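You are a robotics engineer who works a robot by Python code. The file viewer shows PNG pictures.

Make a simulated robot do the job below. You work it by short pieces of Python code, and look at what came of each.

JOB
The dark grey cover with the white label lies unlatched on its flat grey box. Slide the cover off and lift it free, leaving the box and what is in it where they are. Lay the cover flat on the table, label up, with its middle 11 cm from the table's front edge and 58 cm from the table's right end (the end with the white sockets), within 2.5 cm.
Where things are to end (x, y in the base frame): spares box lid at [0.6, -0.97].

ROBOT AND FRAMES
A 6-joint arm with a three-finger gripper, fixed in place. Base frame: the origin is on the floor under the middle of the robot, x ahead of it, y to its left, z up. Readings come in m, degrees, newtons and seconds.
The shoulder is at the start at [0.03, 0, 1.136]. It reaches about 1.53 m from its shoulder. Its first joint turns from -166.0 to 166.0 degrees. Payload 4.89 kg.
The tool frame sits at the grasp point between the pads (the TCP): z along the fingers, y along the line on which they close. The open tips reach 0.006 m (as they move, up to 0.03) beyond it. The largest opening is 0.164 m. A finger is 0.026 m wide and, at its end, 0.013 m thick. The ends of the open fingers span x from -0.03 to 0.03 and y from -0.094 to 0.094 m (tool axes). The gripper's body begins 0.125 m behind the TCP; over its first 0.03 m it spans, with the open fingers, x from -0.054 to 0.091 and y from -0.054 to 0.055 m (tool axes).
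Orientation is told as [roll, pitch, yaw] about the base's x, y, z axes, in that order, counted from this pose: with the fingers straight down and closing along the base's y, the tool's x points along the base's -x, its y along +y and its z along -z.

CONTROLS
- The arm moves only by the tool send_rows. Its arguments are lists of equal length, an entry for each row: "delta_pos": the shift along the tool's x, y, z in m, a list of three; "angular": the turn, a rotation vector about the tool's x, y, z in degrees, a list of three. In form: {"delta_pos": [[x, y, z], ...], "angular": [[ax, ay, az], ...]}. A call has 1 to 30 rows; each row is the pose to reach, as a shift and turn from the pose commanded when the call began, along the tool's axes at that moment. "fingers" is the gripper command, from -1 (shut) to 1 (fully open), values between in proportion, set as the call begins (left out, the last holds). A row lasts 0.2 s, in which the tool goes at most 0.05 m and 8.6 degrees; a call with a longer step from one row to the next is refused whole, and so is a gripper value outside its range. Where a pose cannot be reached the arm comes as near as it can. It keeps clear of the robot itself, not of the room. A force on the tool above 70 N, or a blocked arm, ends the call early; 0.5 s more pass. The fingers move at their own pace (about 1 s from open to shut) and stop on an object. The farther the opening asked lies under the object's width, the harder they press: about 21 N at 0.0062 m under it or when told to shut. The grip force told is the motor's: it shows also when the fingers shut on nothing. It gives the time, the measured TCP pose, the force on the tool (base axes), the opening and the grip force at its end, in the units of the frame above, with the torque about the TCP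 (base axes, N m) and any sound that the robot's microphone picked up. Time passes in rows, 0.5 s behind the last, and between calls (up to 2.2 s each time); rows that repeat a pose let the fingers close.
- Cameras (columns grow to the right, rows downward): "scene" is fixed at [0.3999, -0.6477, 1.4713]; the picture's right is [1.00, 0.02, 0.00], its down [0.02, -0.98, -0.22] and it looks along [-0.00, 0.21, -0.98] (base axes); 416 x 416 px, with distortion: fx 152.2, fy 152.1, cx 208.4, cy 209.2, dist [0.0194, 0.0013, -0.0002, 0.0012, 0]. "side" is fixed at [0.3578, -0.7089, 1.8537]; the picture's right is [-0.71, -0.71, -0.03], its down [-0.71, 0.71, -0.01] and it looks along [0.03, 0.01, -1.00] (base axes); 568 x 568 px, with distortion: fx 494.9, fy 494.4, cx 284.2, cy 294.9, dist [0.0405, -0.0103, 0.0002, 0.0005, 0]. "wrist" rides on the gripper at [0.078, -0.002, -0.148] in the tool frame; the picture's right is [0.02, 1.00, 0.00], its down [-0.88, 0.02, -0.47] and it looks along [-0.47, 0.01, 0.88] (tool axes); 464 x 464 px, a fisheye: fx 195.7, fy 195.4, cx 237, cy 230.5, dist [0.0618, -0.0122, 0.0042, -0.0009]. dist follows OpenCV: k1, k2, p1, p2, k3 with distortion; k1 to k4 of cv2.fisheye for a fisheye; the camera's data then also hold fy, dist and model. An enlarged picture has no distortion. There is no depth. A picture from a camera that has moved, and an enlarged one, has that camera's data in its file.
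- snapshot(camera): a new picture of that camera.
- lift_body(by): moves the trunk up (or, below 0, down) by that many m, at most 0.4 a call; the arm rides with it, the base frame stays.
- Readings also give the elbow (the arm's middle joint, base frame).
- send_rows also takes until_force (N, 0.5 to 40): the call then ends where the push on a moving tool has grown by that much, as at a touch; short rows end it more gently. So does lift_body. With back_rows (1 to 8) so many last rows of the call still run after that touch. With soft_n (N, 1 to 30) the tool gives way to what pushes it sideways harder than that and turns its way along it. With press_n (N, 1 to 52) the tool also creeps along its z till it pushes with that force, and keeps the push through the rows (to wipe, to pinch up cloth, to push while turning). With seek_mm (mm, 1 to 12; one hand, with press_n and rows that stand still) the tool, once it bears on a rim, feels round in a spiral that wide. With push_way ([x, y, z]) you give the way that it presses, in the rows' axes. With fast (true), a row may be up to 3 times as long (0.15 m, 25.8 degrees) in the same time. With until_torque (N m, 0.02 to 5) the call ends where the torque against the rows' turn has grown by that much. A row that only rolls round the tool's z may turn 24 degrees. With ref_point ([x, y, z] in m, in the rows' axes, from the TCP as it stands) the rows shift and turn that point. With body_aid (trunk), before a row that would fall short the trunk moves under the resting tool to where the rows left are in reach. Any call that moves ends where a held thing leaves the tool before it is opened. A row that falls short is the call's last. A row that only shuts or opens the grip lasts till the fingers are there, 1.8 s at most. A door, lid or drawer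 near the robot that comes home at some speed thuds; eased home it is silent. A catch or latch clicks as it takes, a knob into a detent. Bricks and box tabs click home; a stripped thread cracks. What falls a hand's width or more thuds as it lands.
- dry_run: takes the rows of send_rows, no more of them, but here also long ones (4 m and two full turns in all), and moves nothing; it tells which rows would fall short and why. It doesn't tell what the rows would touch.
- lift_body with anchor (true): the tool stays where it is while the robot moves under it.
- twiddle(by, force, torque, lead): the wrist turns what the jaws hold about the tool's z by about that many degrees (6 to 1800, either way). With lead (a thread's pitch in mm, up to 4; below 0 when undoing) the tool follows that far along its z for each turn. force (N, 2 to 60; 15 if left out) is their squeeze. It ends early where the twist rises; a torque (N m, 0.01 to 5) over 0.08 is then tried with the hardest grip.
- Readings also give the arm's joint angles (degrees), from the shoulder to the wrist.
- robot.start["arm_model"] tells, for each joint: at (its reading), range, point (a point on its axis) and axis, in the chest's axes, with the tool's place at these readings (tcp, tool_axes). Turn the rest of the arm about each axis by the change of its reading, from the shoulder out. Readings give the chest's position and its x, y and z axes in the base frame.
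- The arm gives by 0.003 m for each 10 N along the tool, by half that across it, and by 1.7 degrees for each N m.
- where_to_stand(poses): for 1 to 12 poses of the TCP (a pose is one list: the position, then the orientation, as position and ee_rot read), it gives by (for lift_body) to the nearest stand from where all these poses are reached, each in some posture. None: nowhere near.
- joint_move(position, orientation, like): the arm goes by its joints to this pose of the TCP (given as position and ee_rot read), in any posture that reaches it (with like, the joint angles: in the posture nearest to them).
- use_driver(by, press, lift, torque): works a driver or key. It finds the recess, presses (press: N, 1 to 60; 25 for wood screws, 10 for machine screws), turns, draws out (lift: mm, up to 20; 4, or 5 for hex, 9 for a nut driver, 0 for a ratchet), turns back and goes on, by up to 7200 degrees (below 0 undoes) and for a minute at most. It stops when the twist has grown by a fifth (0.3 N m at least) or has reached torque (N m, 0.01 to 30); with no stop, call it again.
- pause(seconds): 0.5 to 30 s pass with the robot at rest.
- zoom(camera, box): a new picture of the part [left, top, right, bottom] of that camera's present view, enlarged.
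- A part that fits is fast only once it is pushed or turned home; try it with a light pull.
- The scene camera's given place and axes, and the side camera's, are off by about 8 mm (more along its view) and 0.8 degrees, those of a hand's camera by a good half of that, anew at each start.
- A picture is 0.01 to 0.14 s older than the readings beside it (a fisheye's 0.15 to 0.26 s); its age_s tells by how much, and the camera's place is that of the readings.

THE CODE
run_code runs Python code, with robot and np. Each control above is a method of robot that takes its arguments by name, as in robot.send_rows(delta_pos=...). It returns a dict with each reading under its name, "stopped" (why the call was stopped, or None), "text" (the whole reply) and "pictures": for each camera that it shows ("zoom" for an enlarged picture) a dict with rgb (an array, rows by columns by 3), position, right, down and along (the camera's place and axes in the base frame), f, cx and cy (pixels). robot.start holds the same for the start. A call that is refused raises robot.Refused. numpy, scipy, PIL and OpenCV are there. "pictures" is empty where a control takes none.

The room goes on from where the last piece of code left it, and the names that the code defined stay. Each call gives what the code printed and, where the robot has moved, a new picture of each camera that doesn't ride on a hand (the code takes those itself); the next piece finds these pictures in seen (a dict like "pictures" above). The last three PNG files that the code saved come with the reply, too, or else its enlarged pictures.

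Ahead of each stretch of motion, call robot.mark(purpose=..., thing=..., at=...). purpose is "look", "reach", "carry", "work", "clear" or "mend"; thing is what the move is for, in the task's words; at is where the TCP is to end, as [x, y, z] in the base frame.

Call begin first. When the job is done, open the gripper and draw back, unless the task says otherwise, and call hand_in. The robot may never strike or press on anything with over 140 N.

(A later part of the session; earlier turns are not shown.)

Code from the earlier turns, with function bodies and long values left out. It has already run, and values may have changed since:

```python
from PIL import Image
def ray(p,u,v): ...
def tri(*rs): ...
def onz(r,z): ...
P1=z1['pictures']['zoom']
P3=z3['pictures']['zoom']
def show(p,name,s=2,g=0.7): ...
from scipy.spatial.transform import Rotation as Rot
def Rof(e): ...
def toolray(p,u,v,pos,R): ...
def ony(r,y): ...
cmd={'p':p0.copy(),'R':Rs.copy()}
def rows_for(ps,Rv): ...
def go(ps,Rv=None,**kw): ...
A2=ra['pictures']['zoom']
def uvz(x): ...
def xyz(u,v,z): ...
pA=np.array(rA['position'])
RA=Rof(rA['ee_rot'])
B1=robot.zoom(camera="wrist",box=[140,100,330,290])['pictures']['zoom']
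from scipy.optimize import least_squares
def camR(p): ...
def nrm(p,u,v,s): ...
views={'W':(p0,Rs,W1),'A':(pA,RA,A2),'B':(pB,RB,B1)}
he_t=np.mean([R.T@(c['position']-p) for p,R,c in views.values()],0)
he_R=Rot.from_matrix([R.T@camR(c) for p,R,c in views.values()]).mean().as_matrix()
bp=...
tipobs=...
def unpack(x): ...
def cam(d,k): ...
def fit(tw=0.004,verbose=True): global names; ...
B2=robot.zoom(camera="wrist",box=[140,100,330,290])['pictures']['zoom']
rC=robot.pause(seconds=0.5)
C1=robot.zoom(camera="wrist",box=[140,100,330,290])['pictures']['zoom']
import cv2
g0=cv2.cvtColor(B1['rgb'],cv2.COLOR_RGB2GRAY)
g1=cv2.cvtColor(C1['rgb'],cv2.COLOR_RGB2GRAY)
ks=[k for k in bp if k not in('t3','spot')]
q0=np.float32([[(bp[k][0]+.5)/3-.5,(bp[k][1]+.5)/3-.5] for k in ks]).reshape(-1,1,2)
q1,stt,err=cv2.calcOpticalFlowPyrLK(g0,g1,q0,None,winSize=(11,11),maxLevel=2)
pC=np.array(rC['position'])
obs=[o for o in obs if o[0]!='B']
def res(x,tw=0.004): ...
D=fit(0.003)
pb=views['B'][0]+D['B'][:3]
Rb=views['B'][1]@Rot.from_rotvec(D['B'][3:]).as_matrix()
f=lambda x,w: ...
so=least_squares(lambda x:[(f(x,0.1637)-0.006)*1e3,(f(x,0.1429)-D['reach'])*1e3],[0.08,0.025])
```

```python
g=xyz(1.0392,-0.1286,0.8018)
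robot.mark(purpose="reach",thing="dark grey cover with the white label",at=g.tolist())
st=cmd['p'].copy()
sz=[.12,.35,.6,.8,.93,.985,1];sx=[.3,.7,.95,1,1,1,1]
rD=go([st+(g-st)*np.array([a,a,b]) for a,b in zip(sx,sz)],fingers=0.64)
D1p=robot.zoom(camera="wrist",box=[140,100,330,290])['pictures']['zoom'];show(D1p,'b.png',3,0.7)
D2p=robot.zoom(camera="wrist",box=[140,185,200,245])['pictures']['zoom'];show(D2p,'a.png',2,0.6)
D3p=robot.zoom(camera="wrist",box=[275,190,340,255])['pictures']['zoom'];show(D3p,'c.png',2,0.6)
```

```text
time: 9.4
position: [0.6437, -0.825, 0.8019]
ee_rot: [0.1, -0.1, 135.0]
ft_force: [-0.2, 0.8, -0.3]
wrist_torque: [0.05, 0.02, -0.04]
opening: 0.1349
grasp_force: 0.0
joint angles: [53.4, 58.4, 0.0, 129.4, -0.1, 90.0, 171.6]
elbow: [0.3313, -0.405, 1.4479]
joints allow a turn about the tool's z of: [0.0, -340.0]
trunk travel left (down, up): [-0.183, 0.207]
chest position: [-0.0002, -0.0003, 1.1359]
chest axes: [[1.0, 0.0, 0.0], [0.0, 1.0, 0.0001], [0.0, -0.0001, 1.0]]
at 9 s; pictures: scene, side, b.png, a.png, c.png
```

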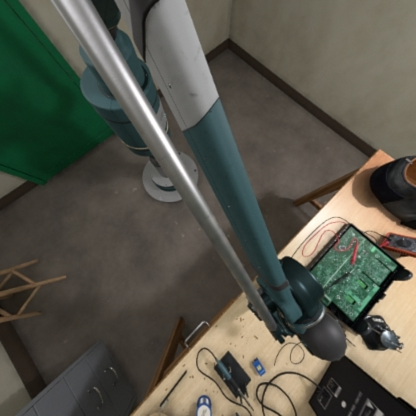

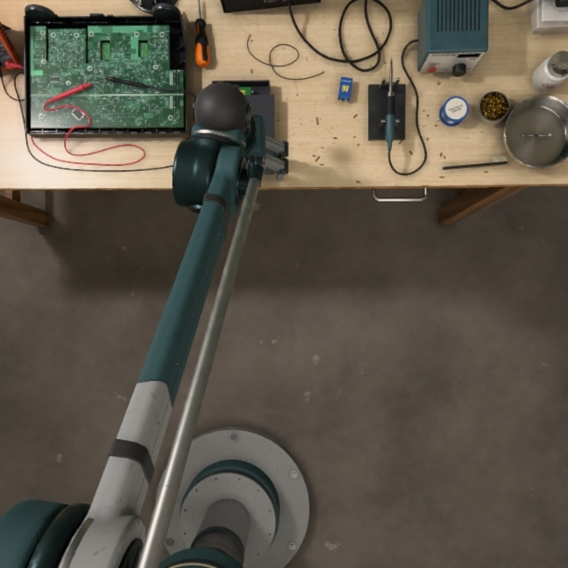

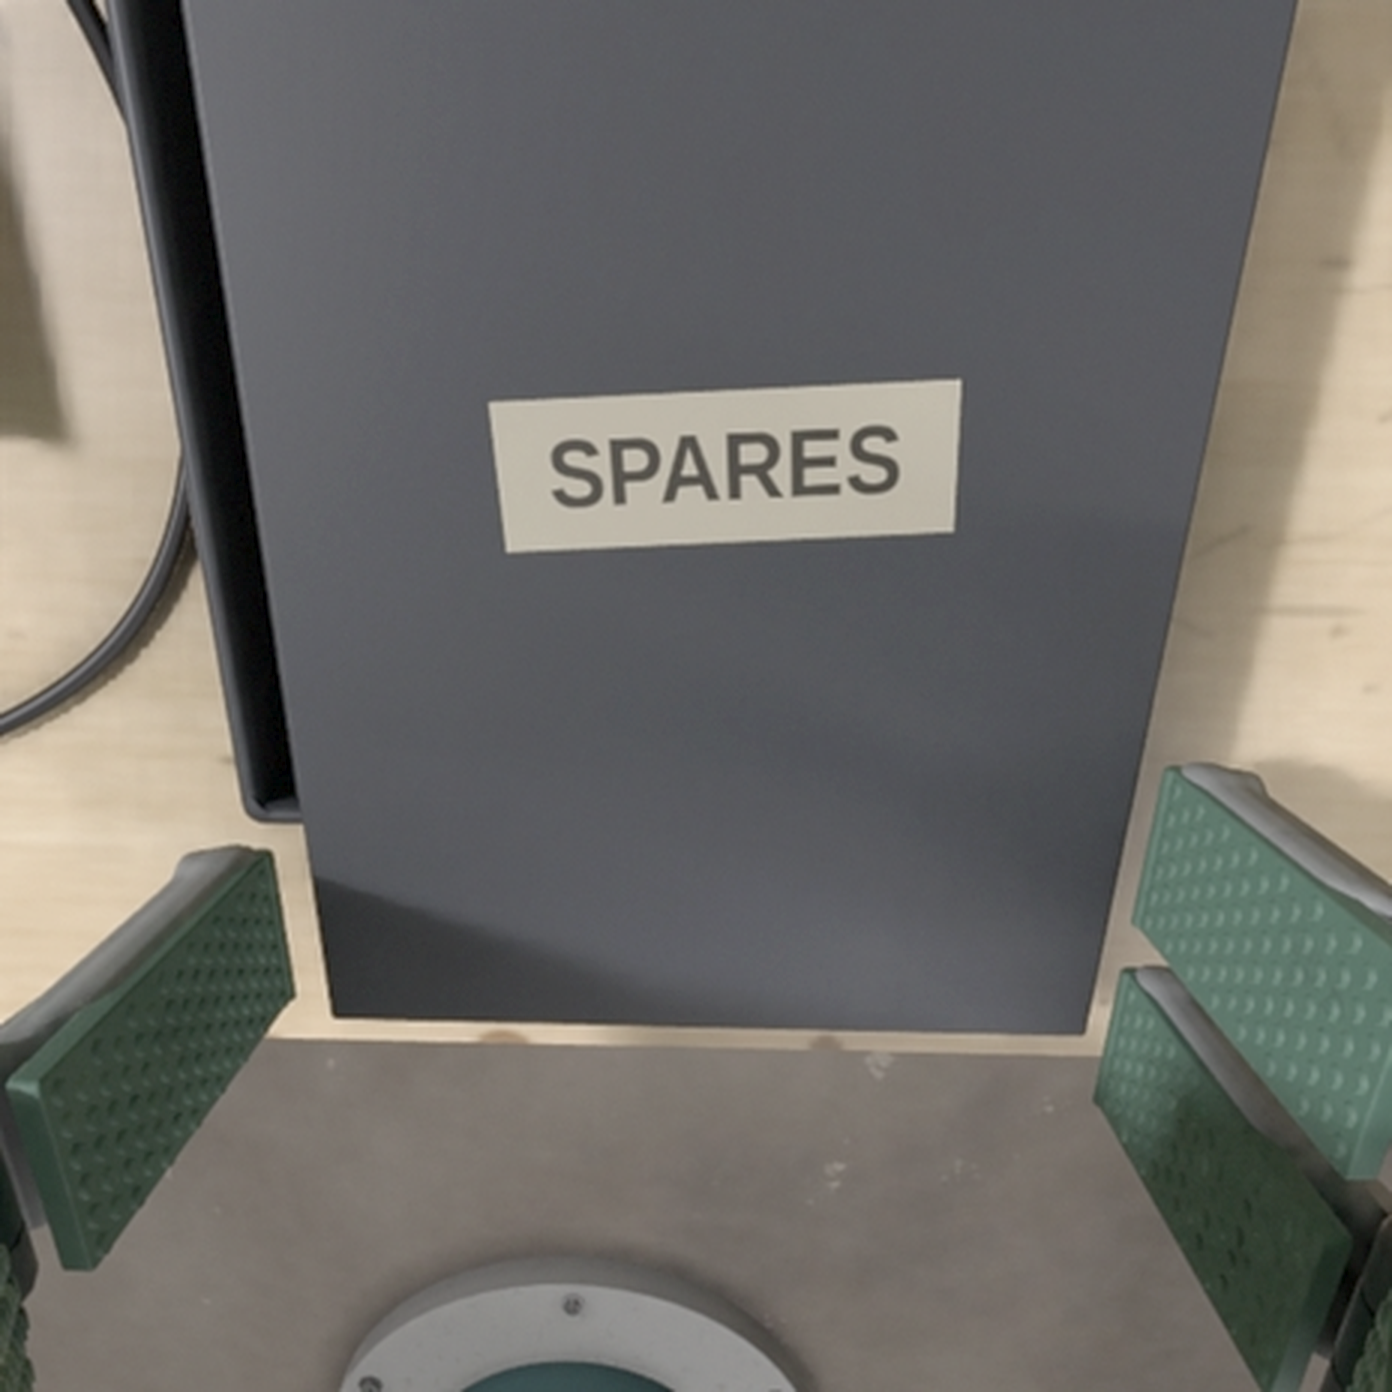

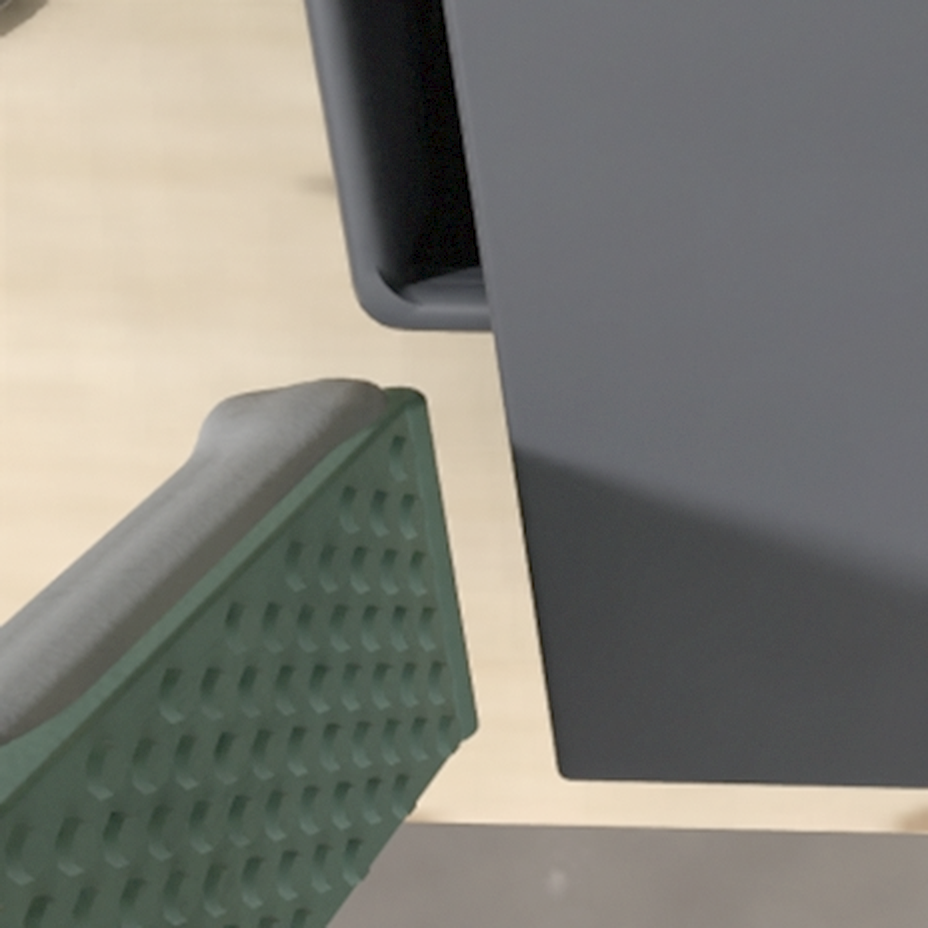

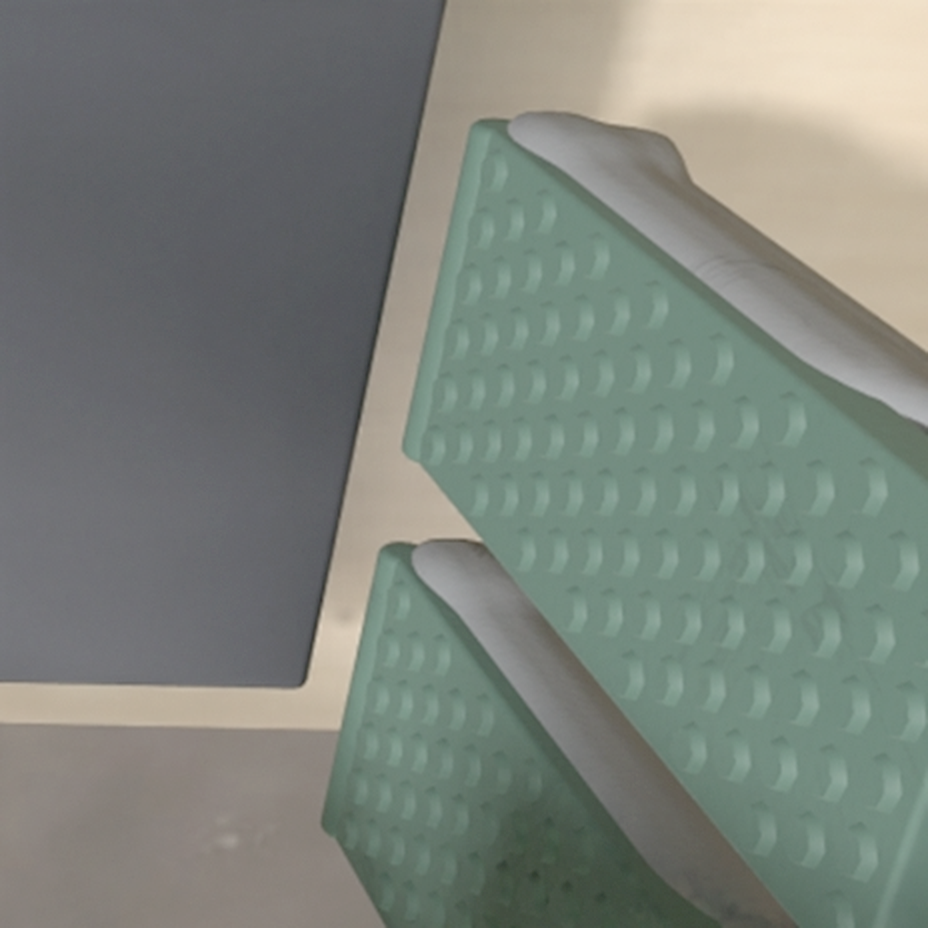

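```python
pD=np.array(rD['position'])
views['D']=((pD+cmd['p'])/2,cmd['R'].copy(),D1p)
for k,x in dict(cNL=(333,1017),cNR=(1086,1034),lab1=(488,402),lab2=(962,379),lab3=(954,532),lab4=(506,553),bNL=(249,822),e1=(506,1039),e2=(826,1044),t2=(1340,631)).items(): obs.append(('D',k,nrm(D1p,*x,3),0.0012))
D=fit(0.003)
pb=views['D'][0]+D['D'][:3];Rb=views['D'][1]@Rot.from_rotvec(D['D'][3:]).as_matrix()
for n in ('cNL','cNR','cFL','cFR','bNL','e1'): print(n,Rb.T@(D['pts'][n]-pb))
Rh=he_R@Rot.from_rotvec(D['he'][3:]).as_matrix();th=he_t+D['he'][:3]
def tray(p,u,v,s): return th,Rh@np.r_[nrm(p,u,v,s),1]
for x,sy in (((273,852),-1),((297,995),-1),((1166,769),1),((1131,922),1),((1122,970),1),((1093,1100),1)): print(ony(tray(D1p,*x,3),sy*0.1349/2))
```

```text
cost 23.458806378733787 he [ 0.0023 -0.     -0.0015  0.0044  0.0054 -0.0042] zc,zt,reach 0.7865728820052944 0.7566428103352294 0.014435299788657745
bNL [ 1.0553 -0.0565  0.7821]
cFL [ 1.1926 -0.0664  0.7866]
cFR [ 1.1921 -0.1916  0.7866]
cNL [ 1.0227 -0.0668  0.7866]
cNR [ 1.0227 -0.1917  0.7866]
e1 [ 1.0014 -0.0891  0.7566]
e2 [ 1.0019 -0.1526  0.7566]
e3 [ 1.0068 -0.2241  0.7566]
lab1 [ 1.1147 -0.0984  0.7866]
lab2 [ 1.1189 -0.1588  0.7866]
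lab3 [ 1.1006 -0.1601  0.7866]
lab4 [ 1.0963 -0.0996  0.7866]
t1 [ 1.0953 -0.2456  0.7566]
t2 [ 1.0836 -0.2318  0.7566]
W [-0.0002  0.0001 -0.0001 -0.0008  0.0011 -0.    ]
A [ 0.0001  0.0005  0.0001  0.0028 -0.0002 -0.0016]
B [ 0.0001 -0.0001 -0.0005 -0.0004  0.0001 -0.0002]
D [-0.      0.      0.0008  0.0004 -0.0007  0.0007]
side [ 0.0024 -0.0016 -0.0055 -0.0058 -0.0006  0.001 ]
scene [ 0.0073 -0.0028 -0.0028 -0.0011 -0.0009 -0.012 ]
cNL [-0.0162 -0.0615  0.0161]
cNR [-0.0161  0.0633  0.016 ]
cFL [ 0.1537 -0.0621  0.016 ]
cFR [0.1533 0.0631 0.0159]
bNL [ 0.0165 -0.0719  0.0206]
e1 [-0.0374 -0.0392  0.046 ]
[ 0.0128 -0.0674  0.017 ]
[-0.0125 -0.0674  0.0173]
[0.0296 0.0674 0.0166]
[0.0041 0.0674 0.0174]
[-0.0042  0.0674  0.0168]
[-0.0298  0.0674  0.0172]
at 9 s; pictures: none, as the robot has not moved
```

```python
g=xyz(1.0392,-0.1293,0.8002)
r=go([g])
rE=go([g+[0,0,0.0003]]*4,fingers=0.36)
E1=robot.zoom(camera="wrist",box=[140,100,330,290])['pictures']['zoom'];show(E1,'b.png',3,0.7)
E2=robot.zoom(camera="wrist",box=[140,185,200,245])['pictures']['zoom'];show(E2,'a.png',2,0.6)
E3=robot.zoom(camera="wrist",box=[275,190,340,255])['pictures']['zoom'];show(E3,'c.png',2,0.6)
```

```text
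time: 10.0
position: [0.6437, -0.8252, 0.8003]
ee_rot: [0.1, -0.1, 135.0]
ft_force: [0.0, 0.3, 0.0]
wrist_torque: [-0.03, 0.04, -0.03]
opening: 0.1349
grasp_force: 0.1
joint angles: [53.4, 58.6, 0.0, 129.4, -0.1, 90.0, 171.6]
elbow: [0.3319, -0.4077, 1.4442]
joints allow a turn about the tool's z of: [0.0, -340.0]
trunk travel left (down, up): [-0.183, 0.207]
chest position: [-0.0003, -0.0002, 1.1359]
chest axes: [[1.0, 0.0, 0.0], [0.0, 1.0, 0.0], [0.0, 0.0, 1.0]]
time: 11.7
position: [0.6437, -0.8252, 0.8003]
ee_rot: [0.1, 0.1, 135.0]
ft_force: [-0.9, -0.2, 0.0]
mean force: [-0.02, 0.48, 0.12]
wrist_torque: [-0.03, -0.05, 0.0]
opening: 0.125
grasp_force: 20.7
joint angles: [53.4, 58.6, 0.0, 129.5, -0.1, 89.9, 171.6]
elbow: [0.3319, -0.4077, 1.4442]
joints allow a turn about the tool's z of: [0.0, -340.0]
trunk travel left (down, up): [-0.183, 0.207]
chest position: [-0.0003, -0.0002, 1.1359]
chest axes: [[1.0, 0.0, 0.0], [0.0, 1.0, 0.0], [0.0, 0.0, 1.0]]
at 12 s; pictures: scene, side, b.png, a.png, c.png
```

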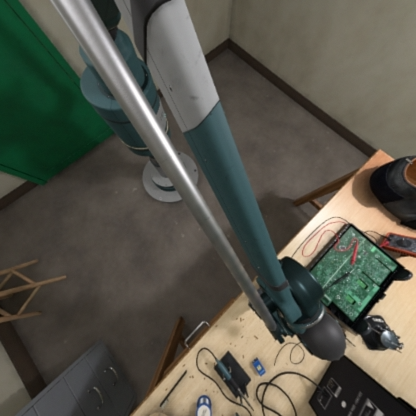

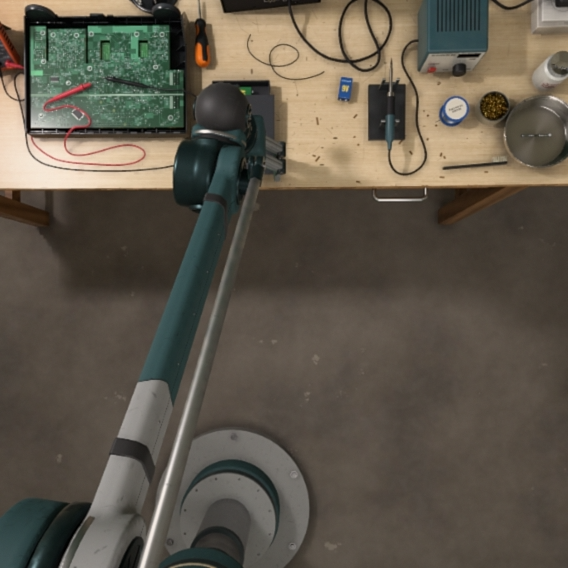

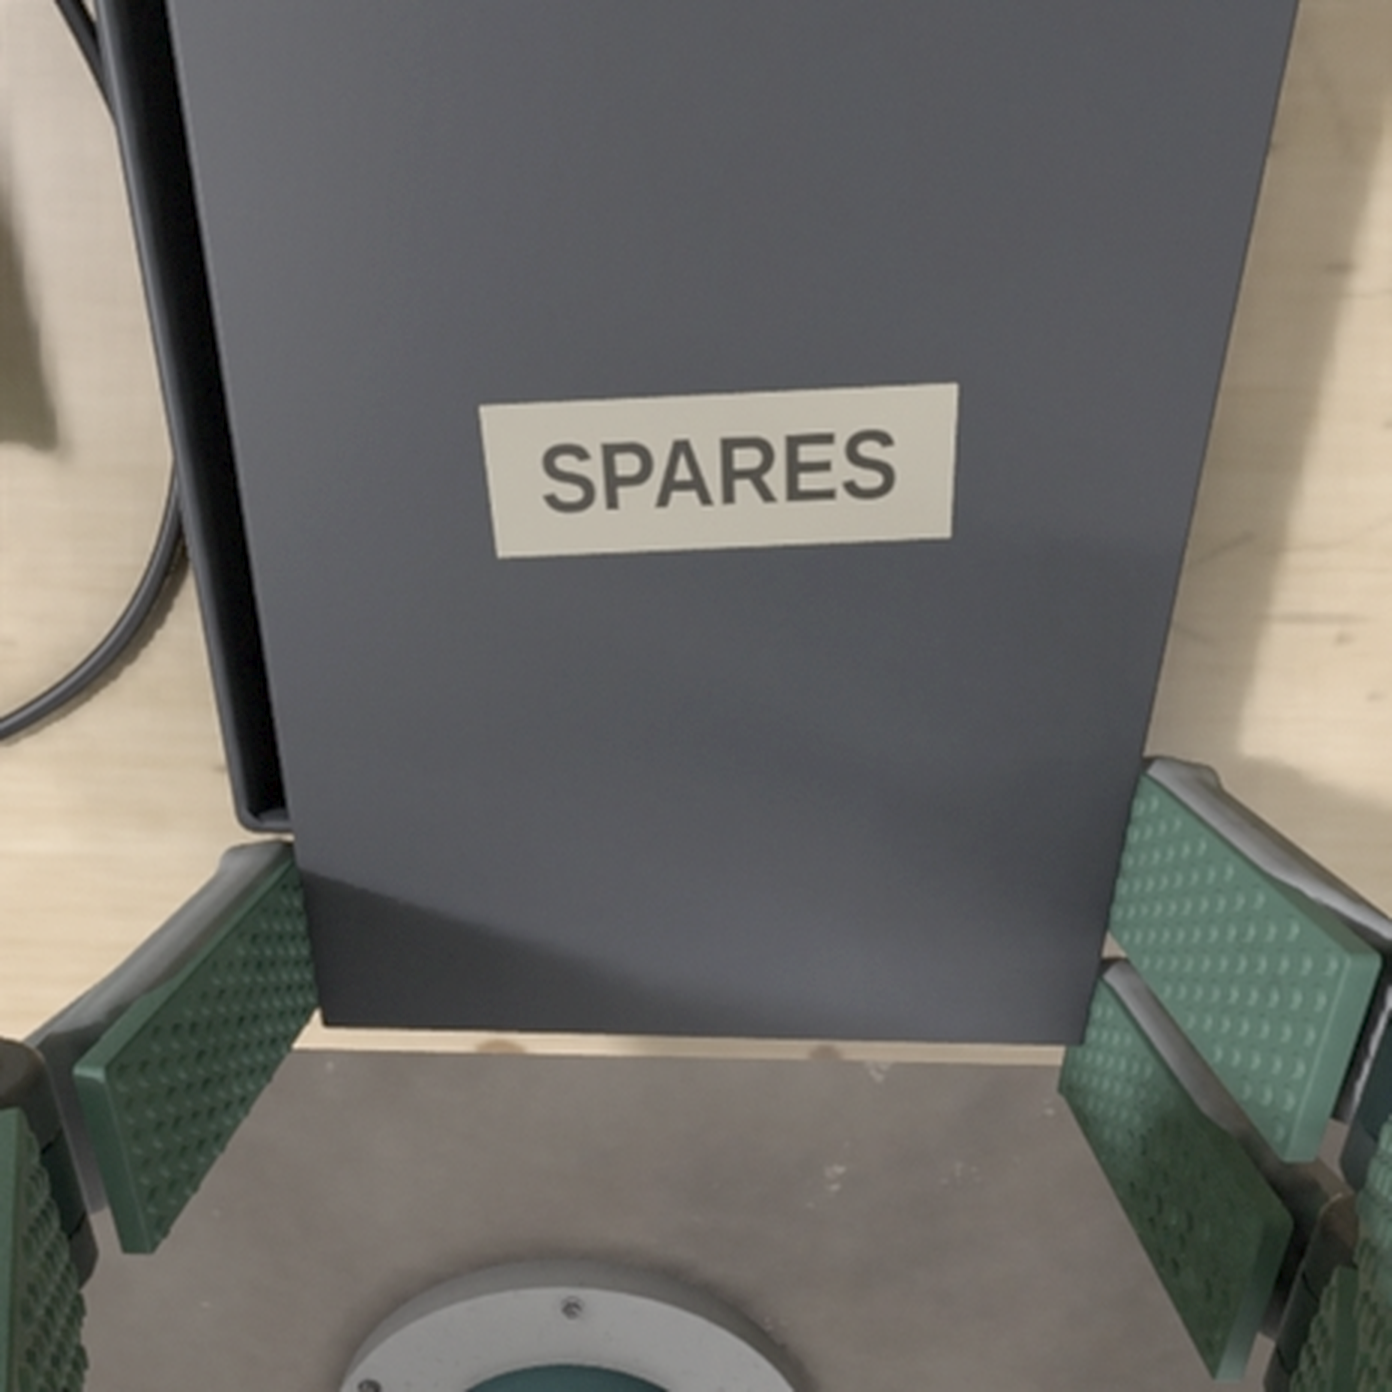

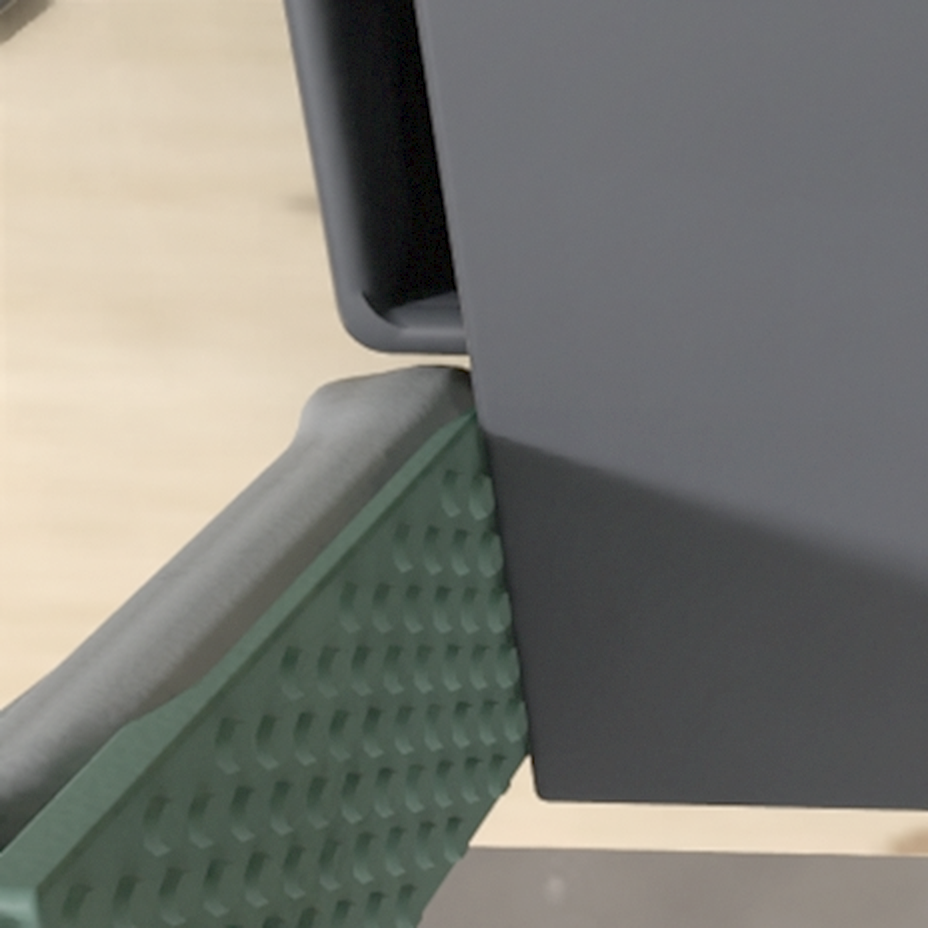

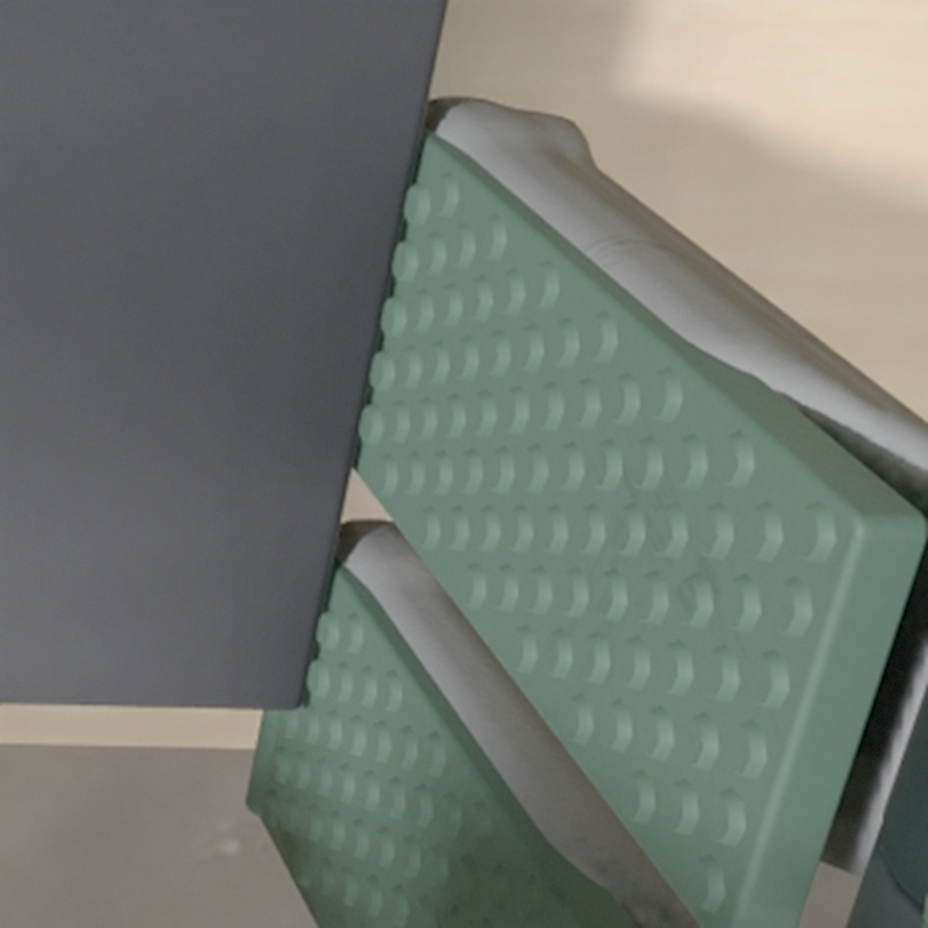

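```python
robot.mark(purpose="work",thing="dark grey cover: slide it off its box",at=xyz(0.965,-0.135,0.802).tolist())
us=[1.0385,1.035,1.029,1.022,1.016,1.013]
zs=[0.8012,0.8014,0.8014,0.8014,0.8014,0.8014]
rF=go([xyz(u,-0.1293,z) for u,z in zip(us,zs)])
G0=robot.snapshot(camera="wrist")['pictures']['wrist'];show(G0,'a.png',2,0.7)
G1=robot.zoom(camera="wrist",box=[140,100,330,290])['pictures']['zoom'];show(G1,'b.png',3,0.7)
G2=robot.zoom(camera="side", box=[190,65,310,185])['pictures']['zoom'];show(G2,'c.png',1,1)
```

```text
time: 13.4
position: [0.6247, -0.8089, 0.8008]
ee_rot: [0.0, -0.1, 135.0]
ft_force: [0.3, -0.4, 0.1]
wrist_torque: [0.07, 0.06, -0.01]
opening: 0.125
grasp_force: 20.4
joint angles: [53.7, 56.7, 0.0, 131.7, 0.0, 90.1, 171.3]
elbow: [0.3228, -0.3979, 1.4629]
joints allow a turn about the tool's z of: [0.0, -340.0]
trunk travel left (down, up): [-0.183, 0.207]
chest position: [-0.0002, -0.0002, 1.1359]
chest axes: [[1.0, 0.0, -0.0001], [0.0, 1.0, 0.0], [0.0001, 0.0, 1.0]]
at 13 s; pictures: scene, side, a.png, b.png, c.png
```

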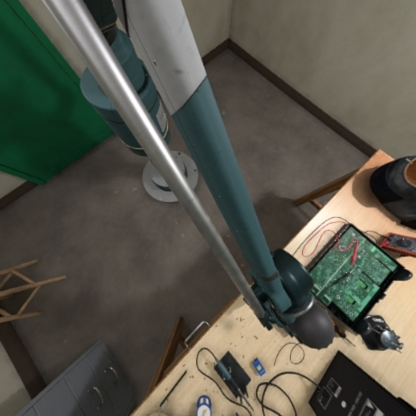

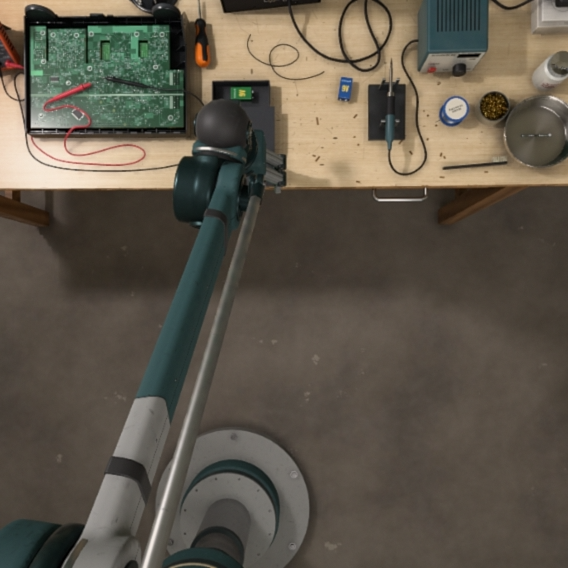

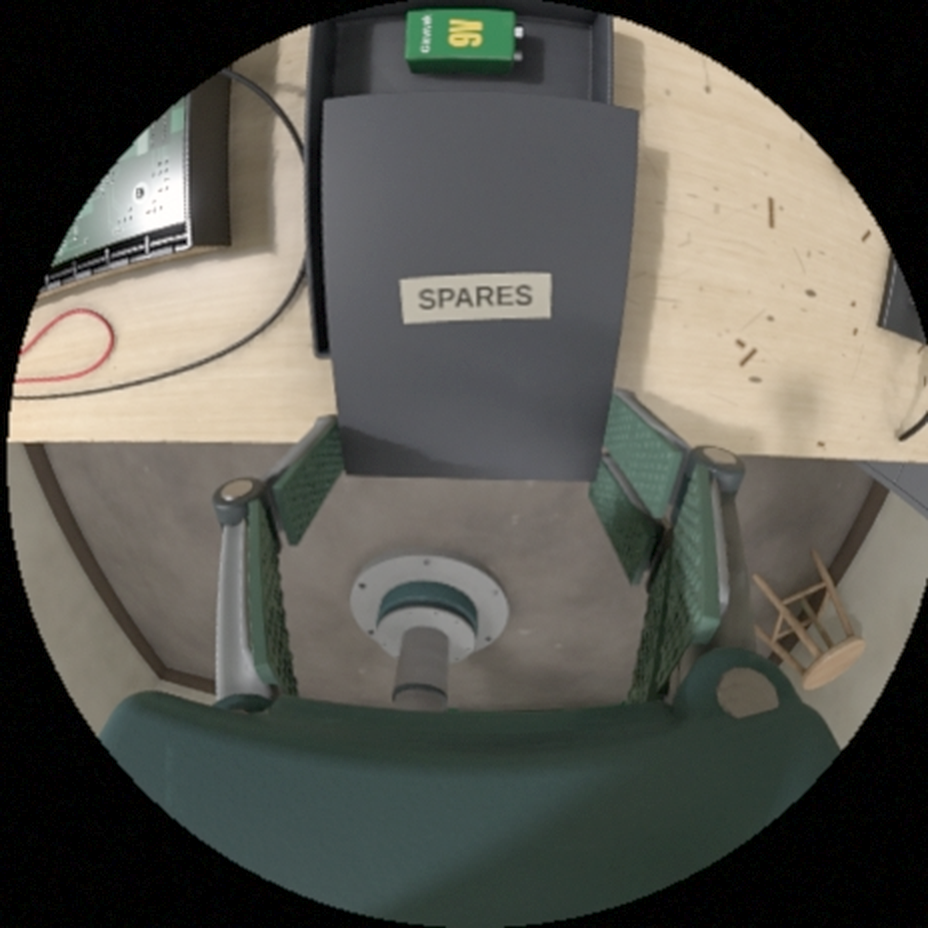

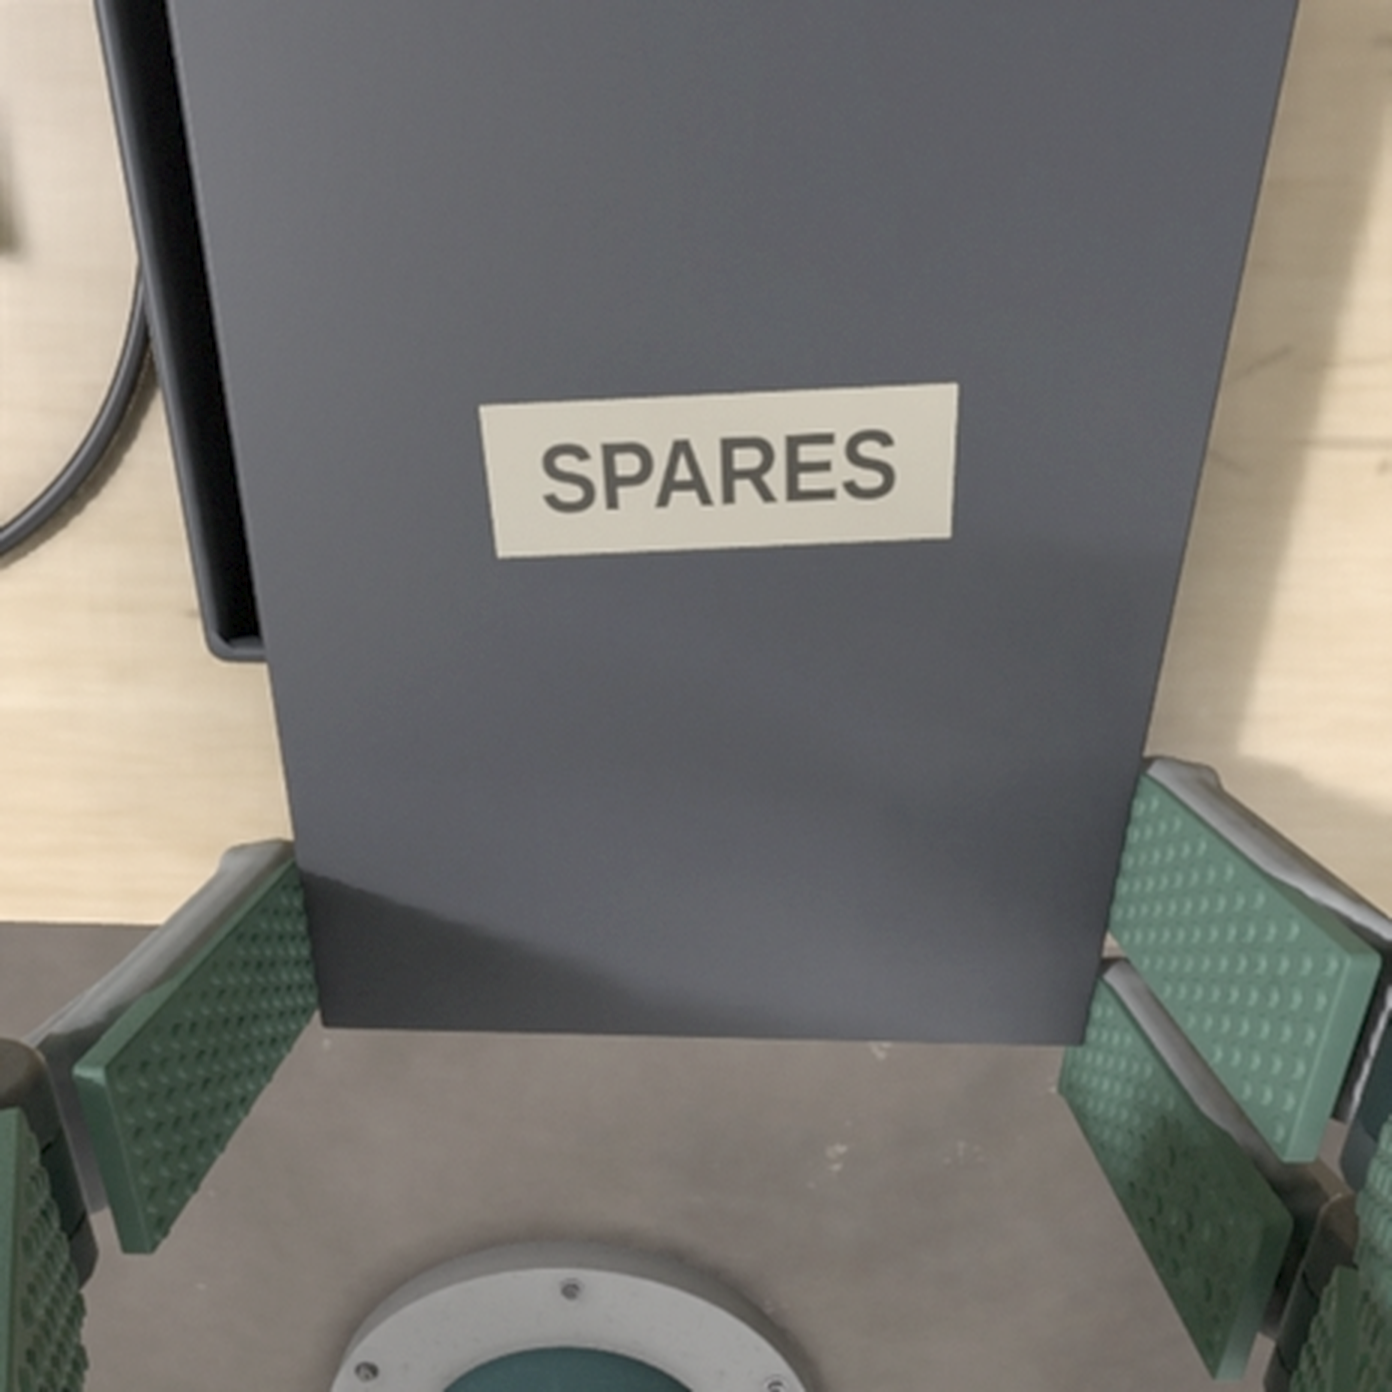

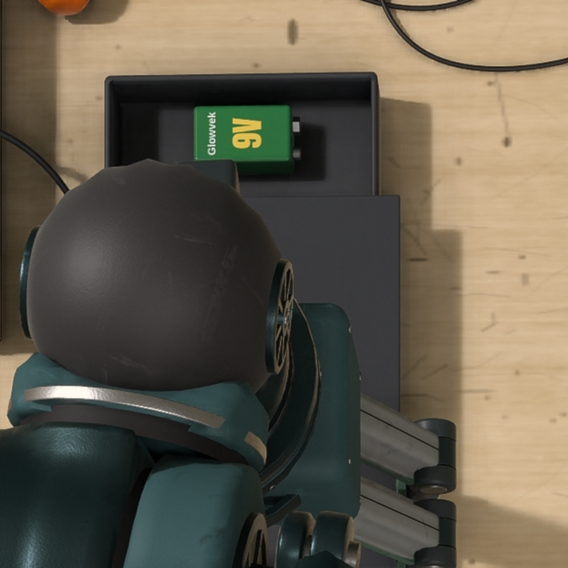

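```python
cs=cam(D,'side')
def sray(p,u,v,s=1): return cs[0],cs[1]@np.r_[nrm(p,u,v,s),1]
H1=robot.zoom(camera="side", box=[260,60,380,195])['pictures']['zoom']
def sproj(p,X):
    q=cs[1].T@(X-cs[0]);return np.array([q[0]/q[2]*p['f']+p['cx'],q[1]/q[2]*p['f']+p['cy']])
im=cv2.resize(H1['rgb'],None,fx=2,fy=2,interpolation=cv2.INTER_CUBIC)
pts=np.array([sproj(H1,xyz(1.1102+a*0.085,-0.2616+b*0.0625,0.7596))*2 for a,b in((1,1),(1,-1),(-1,-1),(-1,1))]).astype(np.int32)
cv2.polylines(im,[pts],True,(255,0,0),1);Image.fromarray(im).save('a.png')
print('battery',uvz(onz(sray(P3,374,233),0.774)),'wire',uvz(onz(sray(P3,275,187),0.758)),'stand',uvz(onz(sray(P3,444,328),0.762)),'box right',uvz(onz(sray(P1,379,100),0.783)))
```

```text
battery [ 1.1851 -0.3285  0.774 ] wire [ 1.2356 -0.238   0.758 ] stand [ 1.1013 -0.3936  0.762 ] box right [ 1.212  -0.1822  0.783 ]
at 13 s; pictures: a.png
```

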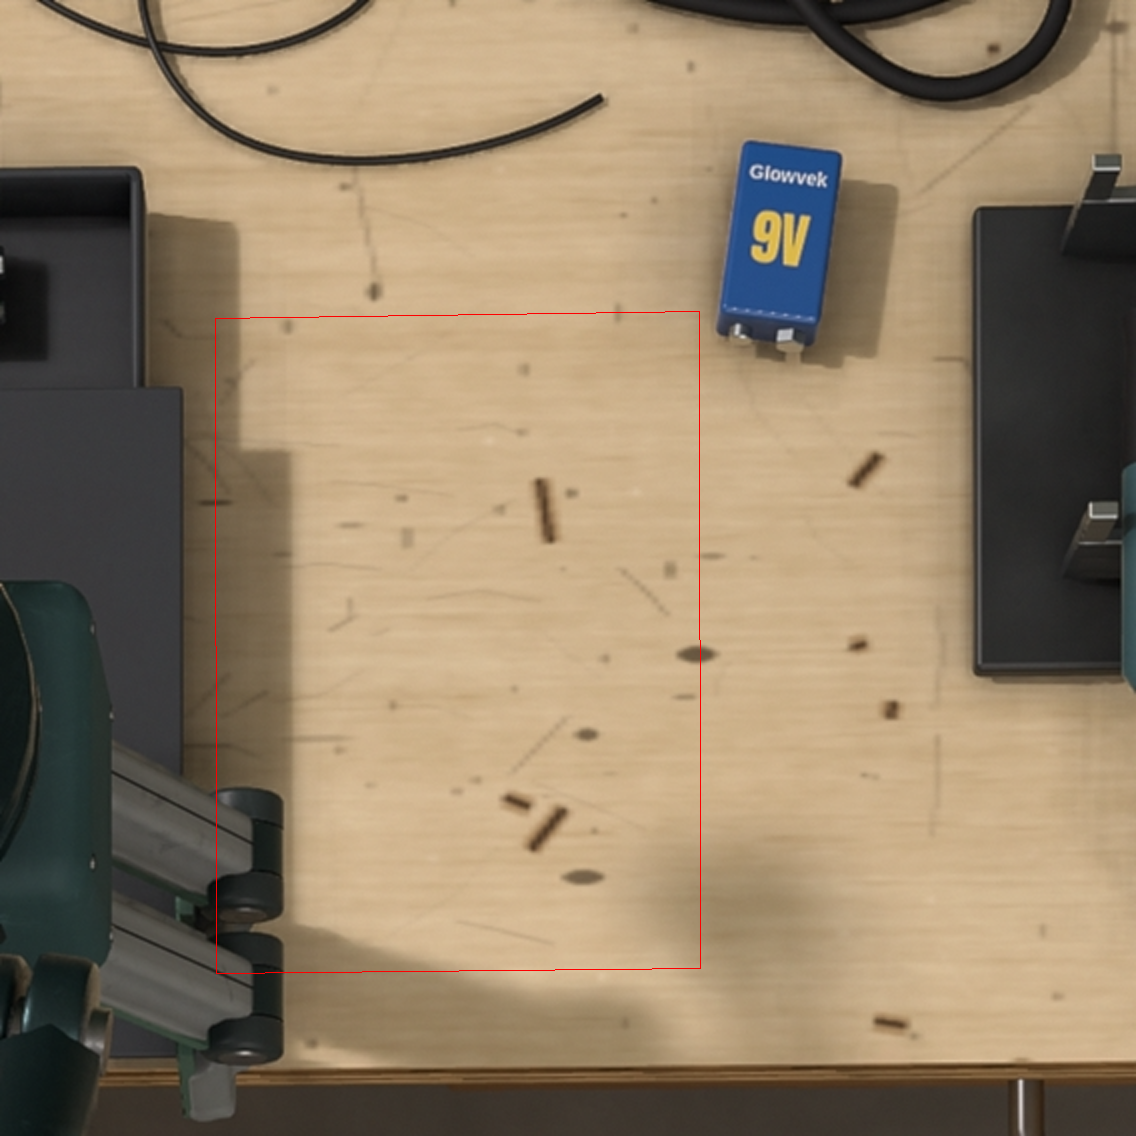

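```python
sl=[(1.008,-0.1293,0.8014),(0.998,-0.1295,0.8015),(0.986,-0.130,0.8016),(0.974,-0.131,0.8017),(0.964,-0.133,0.802),(0.957,-0.136,0.805),(0.953,-0.141,0.812),(0.952,-0.147,0.820)]
r=go([xyz(*p) for p in sl])
if not r['stopped'] and abs(r['opening']-0.125)<0.003:
    robot.mark(purpose="carry",thing="dark grey cover: lay it flat on the table, label up",at=xyz(1.037,-0.2575,0.777).tolist())
    Pc=np.array([sl[-1],(0.953,-0.21,0.85),(1.037,-0.2575,0.85),(1.037,-0.2575,0.802)])
    ts=[.07,.17,.28,.39,.5,.61,.72,.82,.9,.96,.99,1]
    bz=lambda t:(1-t)**3*Pc[0]+3*t*(1-t)**2*Pc[1]+3*t*t*(1-t)*Pc[2]+t**3*Pc[3]
    rG=go([xyz(*bz(t)) for t in ts],[[0,-1.0*t,0] for t in ts])
G0=robot.snapshot(camera="wrist")['pictures']['wrist'];show(G0,'a.png',2,0.7)
G1=robot.zoom(camera="wrist",box=[140,100,330,290])['pictures']['zoom'];show(G1,'b.png',3,0.7)
G2=robot.zoom(camera="side", box=[200,50,380,230])['pictures']['zoom'];show(G2,'c.png',1.5,1)
```

```text
time: 15.4
position: [0.5684, -0.7759, 0.8193]
ee_rot: [0.0, -0.1, 135.0]
ft_force: [-0.1, -0.3, -0.6]
wrist_torque: [0.03, 0.02, 0.01]
opening: 0.125
grasp_force: 20.8
joint angles: [55.2, 51.2, 0.0, 135.6, 0.0, 90.1, 169.8]
elbow: [0.2923, -0.3829, 1.5056]
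joints allow a turn about the tool's z of: [0.0, -340.0]
trunk travel left (down, up): [-0.183, 0.207]
chest position: [-0.0003, -0.0002, 1.1359]
chest axes: [[1.0, 0.0, 0.0], [0.0, 1.0, 0.0], [0.0, 0.0, 1.0]]
time: 18.1
position: [0.5486, -0.9153, 0.8014]
ee_rot: [-0.2, -1.1, 135.0]
ft_force: [-0.2, -0.3, -0.6]
wrist_torque: [0.0, 0.04, 0.02]
opening: 0.125
grasp_force: 20.4
joint angles: [60.4, 60.9, 0.0, 126.5, -0.1, 91.0, 164.6]
elbow: [0.2877, -0.4522, 1.4224]
joints allow a turn about the tool's z of: [0.0, -330.0]
trunk travel left (down, up): [-0.183, 0.207]
chest position: [-0.0003, -0.0003, 1.1359]
chest axes: [[1.0, 0.0, 0.0], [0.0, 1.0, 0.0], [0.0, 0.0, 1.0]]
at 18 s; pictures: scene, side, a.png, b.png, c.png
```

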